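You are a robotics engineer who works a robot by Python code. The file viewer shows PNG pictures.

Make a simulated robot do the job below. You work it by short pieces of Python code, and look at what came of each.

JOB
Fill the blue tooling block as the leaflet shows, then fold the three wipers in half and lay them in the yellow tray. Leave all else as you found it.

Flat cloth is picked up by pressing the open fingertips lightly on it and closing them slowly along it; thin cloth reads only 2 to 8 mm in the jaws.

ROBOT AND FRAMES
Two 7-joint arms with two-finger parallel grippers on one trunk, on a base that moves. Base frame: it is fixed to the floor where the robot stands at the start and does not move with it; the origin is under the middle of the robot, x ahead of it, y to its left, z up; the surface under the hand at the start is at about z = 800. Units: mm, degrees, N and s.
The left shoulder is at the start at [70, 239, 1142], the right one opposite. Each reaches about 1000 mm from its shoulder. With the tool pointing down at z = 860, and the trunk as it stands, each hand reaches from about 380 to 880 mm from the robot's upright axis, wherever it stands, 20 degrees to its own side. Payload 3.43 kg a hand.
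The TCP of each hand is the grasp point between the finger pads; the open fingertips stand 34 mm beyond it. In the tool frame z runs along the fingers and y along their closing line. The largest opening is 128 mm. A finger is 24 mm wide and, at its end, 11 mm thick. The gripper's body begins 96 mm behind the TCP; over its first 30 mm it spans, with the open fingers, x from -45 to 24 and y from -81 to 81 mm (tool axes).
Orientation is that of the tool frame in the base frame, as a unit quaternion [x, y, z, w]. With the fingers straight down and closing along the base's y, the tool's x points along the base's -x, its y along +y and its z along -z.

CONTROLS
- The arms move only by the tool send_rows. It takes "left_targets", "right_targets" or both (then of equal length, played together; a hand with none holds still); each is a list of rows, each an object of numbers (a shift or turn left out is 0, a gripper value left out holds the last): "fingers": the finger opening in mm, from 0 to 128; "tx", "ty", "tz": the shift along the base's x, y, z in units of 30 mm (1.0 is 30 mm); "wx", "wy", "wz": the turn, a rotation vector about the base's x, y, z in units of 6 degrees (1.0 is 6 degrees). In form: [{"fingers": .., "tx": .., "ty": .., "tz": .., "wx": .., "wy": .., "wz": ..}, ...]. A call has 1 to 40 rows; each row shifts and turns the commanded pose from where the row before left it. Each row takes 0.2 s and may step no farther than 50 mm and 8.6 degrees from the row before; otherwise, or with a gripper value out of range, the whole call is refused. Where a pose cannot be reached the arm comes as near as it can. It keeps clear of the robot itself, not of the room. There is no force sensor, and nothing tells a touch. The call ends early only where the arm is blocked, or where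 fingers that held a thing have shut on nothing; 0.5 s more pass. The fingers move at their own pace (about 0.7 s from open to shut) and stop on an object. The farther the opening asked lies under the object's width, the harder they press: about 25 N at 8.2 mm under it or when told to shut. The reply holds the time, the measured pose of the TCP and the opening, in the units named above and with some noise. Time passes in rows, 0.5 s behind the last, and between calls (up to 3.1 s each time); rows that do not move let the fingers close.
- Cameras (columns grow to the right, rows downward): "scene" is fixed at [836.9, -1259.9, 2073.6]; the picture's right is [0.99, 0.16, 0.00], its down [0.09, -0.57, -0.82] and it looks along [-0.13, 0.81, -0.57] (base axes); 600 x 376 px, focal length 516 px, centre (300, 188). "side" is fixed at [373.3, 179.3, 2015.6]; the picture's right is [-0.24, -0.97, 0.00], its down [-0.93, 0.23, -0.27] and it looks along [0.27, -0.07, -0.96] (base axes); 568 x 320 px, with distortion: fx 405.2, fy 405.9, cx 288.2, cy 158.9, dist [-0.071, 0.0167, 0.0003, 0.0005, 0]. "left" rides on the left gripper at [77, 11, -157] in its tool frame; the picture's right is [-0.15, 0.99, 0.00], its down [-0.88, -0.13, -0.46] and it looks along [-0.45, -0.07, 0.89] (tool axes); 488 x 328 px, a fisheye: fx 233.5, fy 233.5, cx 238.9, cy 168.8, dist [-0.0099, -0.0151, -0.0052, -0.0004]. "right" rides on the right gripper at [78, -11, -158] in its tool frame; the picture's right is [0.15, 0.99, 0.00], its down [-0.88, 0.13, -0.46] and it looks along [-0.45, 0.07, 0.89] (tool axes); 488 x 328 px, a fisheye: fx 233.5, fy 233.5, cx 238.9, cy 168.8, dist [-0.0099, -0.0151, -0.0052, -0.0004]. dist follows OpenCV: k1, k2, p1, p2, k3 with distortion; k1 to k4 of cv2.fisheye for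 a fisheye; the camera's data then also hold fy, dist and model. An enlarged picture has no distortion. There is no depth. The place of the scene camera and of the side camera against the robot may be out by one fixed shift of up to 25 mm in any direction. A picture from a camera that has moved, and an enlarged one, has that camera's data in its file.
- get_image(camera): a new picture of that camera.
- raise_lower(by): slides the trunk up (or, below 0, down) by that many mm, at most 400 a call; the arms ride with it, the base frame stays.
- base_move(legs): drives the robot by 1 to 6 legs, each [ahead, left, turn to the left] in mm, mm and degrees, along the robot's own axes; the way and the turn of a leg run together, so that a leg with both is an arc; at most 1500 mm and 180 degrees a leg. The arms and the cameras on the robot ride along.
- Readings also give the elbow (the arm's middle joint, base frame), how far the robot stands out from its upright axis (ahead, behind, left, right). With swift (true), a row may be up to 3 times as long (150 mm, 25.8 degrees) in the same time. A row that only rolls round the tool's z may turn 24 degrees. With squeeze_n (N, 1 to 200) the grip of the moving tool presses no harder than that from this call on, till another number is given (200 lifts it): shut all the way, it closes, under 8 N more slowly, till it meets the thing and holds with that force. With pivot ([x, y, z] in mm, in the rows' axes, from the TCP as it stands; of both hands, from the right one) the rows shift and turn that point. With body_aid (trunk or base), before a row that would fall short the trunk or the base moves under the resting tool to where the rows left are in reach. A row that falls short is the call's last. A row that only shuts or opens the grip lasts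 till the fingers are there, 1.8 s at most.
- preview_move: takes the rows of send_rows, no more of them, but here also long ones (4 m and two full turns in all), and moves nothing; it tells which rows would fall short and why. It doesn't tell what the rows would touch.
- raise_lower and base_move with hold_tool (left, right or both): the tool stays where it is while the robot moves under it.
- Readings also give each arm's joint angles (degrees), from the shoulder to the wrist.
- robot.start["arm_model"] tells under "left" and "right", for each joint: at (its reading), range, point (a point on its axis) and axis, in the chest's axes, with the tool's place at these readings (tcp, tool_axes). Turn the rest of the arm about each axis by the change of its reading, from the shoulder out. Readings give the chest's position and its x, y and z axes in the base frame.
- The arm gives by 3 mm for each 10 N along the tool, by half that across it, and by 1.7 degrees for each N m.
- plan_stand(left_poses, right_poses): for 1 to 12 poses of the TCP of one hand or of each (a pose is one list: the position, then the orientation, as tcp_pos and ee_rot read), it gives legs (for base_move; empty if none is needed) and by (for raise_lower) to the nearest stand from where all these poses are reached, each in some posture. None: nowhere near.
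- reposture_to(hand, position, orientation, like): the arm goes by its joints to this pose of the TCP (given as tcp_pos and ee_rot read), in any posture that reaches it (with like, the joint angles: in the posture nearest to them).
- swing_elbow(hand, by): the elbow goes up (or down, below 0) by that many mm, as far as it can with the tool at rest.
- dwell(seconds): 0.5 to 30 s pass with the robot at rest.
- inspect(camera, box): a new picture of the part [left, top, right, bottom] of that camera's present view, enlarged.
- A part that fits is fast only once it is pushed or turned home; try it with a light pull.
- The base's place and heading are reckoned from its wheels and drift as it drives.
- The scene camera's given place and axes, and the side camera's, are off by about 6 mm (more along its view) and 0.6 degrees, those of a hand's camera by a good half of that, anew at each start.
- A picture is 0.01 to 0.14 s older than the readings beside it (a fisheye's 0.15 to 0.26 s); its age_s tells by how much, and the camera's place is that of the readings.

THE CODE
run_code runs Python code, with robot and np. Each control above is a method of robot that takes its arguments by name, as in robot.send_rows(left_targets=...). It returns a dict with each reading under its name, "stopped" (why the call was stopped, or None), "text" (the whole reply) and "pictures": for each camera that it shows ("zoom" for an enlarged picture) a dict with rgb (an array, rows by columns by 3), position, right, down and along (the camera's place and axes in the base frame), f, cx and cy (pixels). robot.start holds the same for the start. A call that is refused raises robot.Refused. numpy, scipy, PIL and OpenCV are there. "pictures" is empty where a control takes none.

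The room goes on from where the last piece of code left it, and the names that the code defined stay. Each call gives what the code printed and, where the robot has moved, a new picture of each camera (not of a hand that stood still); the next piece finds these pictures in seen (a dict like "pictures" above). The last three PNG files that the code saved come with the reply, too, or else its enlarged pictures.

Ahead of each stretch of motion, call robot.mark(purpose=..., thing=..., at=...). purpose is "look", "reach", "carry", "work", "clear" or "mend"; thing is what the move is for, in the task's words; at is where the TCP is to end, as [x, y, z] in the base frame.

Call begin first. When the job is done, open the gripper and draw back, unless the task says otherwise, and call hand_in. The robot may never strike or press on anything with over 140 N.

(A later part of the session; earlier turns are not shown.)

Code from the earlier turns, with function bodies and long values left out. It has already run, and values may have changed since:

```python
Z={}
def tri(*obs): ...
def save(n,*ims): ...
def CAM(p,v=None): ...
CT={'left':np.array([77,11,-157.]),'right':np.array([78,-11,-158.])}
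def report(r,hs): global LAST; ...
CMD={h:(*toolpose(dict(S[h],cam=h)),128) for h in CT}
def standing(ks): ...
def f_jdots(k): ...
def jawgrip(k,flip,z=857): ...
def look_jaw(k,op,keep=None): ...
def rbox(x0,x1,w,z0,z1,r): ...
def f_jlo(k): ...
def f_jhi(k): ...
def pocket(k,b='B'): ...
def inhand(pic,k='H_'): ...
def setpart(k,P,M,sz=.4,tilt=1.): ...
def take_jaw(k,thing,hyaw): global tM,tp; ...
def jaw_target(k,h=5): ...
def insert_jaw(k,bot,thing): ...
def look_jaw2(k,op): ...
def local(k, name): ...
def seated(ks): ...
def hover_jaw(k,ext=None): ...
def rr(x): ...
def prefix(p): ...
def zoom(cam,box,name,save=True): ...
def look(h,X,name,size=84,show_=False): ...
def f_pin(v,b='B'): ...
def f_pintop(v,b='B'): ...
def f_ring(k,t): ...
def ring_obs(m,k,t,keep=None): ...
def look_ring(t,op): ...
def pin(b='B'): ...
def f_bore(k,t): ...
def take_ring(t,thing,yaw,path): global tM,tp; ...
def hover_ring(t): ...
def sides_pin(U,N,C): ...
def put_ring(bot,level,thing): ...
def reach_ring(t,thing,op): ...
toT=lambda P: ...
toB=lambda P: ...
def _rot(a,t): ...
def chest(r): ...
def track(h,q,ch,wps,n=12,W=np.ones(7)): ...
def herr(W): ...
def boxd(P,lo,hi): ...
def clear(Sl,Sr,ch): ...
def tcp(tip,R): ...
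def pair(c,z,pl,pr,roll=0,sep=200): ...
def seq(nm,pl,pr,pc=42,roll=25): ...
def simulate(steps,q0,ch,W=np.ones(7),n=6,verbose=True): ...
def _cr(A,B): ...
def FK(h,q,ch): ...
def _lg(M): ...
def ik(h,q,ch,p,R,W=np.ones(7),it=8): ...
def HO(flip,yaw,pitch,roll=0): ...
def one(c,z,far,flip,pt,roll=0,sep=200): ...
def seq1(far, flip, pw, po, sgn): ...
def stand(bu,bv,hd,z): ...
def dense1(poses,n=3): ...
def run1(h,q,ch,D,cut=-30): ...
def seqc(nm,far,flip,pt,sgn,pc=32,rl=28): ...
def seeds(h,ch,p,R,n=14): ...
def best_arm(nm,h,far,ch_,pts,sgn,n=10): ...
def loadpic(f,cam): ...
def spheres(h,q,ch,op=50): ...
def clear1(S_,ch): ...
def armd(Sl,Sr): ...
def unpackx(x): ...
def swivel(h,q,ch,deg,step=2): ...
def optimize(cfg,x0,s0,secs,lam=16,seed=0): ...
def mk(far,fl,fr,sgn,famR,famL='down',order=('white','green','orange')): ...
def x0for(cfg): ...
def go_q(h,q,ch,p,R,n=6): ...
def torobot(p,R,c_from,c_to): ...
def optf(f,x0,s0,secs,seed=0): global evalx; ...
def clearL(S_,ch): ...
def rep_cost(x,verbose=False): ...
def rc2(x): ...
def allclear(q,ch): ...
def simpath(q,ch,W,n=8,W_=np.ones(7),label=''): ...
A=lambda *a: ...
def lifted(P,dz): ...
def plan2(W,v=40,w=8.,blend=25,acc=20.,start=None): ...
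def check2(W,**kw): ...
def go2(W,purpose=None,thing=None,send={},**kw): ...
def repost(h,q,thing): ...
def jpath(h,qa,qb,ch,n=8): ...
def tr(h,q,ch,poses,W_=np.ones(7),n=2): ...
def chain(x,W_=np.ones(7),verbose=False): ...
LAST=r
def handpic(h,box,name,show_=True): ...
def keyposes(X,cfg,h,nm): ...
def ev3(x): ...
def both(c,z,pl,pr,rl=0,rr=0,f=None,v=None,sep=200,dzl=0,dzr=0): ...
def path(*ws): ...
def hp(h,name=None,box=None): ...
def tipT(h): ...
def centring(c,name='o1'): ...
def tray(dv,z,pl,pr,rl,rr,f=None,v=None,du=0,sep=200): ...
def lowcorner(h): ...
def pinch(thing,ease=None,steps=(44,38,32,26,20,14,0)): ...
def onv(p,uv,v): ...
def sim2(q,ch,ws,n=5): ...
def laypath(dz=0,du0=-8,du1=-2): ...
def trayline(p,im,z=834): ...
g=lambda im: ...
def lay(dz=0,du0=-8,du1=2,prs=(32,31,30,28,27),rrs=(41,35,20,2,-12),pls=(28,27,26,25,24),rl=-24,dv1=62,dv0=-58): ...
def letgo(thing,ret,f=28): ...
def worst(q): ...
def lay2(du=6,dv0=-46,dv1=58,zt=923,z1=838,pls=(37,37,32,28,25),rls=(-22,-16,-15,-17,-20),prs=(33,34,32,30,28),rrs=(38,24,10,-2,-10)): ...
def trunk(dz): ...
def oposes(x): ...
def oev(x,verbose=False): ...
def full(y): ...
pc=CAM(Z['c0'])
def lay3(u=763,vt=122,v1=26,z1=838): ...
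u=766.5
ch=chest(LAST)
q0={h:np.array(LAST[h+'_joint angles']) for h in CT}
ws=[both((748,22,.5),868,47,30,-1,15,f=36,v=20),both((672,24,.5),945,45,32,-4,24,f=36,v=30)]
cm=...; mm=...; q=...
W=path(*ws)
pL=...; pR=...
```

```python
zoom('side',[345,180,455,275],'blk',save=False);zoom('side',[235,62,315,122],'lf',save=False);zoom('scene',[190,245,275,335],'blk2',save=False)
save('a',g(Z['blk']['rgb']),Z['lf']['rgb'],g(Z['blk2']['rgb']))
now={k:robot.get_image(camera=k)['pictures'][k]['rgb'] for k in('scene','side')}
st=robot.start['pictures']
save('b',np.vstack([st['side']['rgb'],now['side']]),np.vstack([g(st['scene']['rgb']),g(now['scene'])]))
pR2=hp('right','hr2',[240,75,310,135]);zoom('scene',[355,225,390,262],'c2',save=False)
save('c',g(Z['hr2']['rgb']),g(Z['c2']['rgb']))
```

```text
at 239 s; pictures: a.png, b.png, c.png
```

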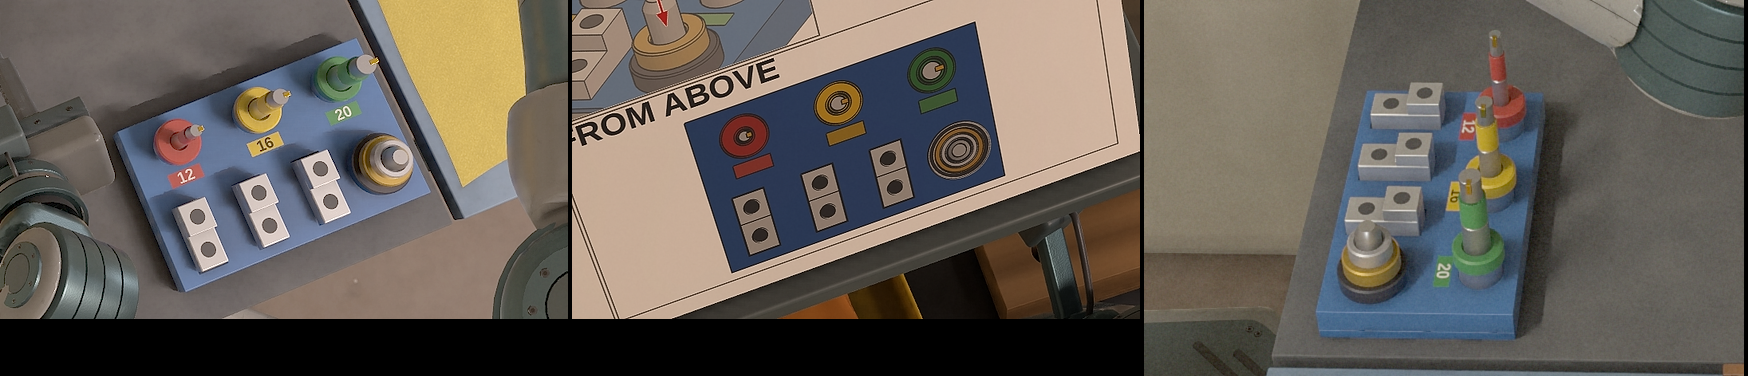

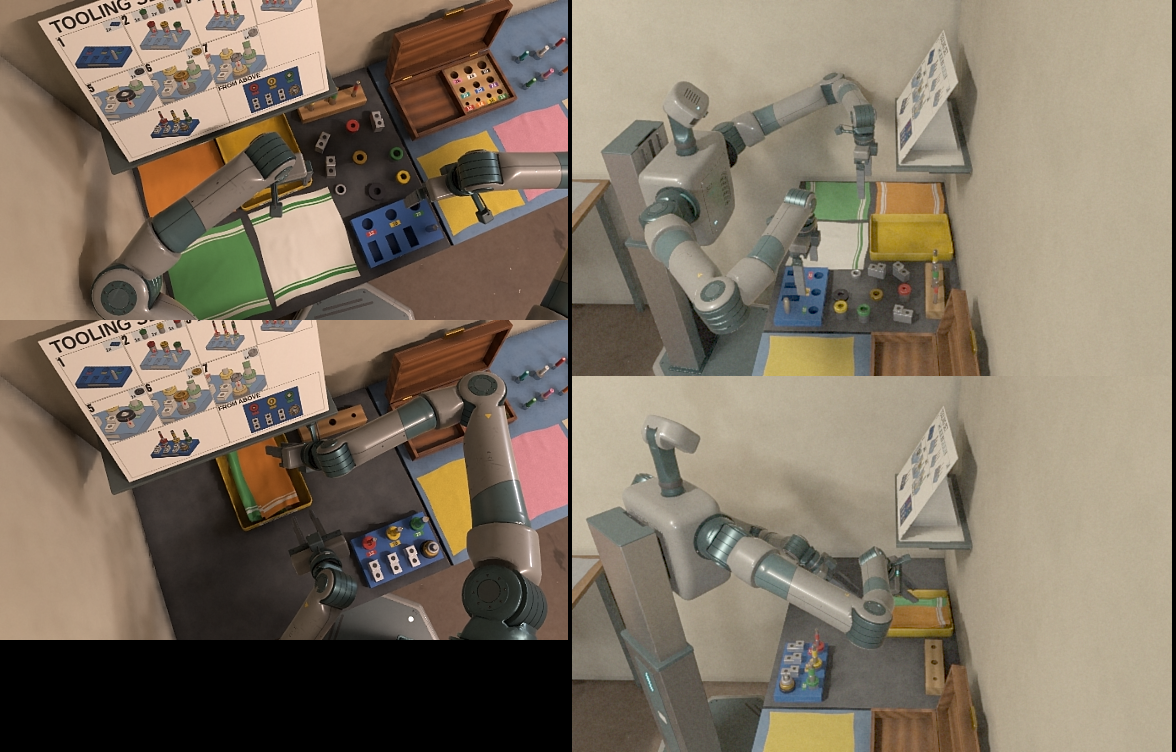

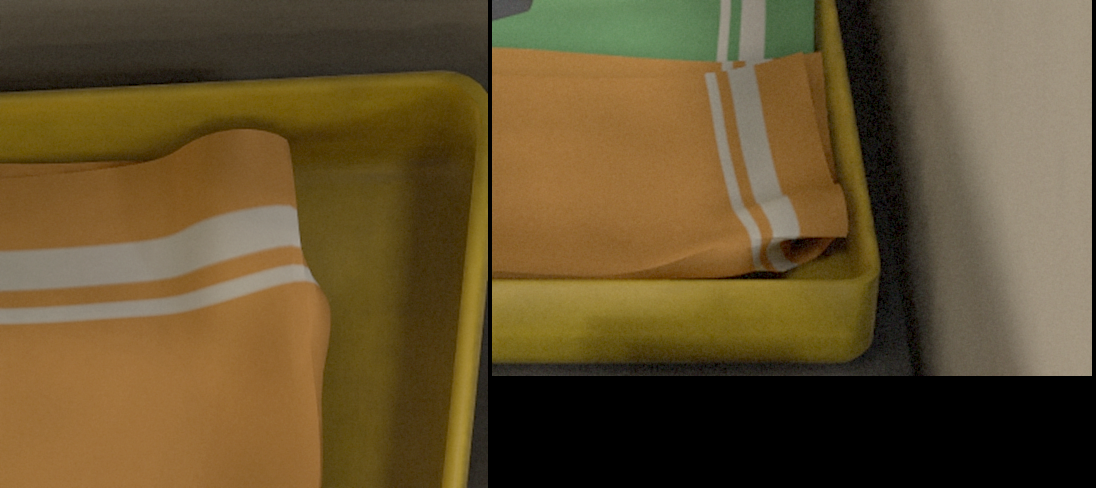

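Request:
hand_in()

```text
Handed in.
```

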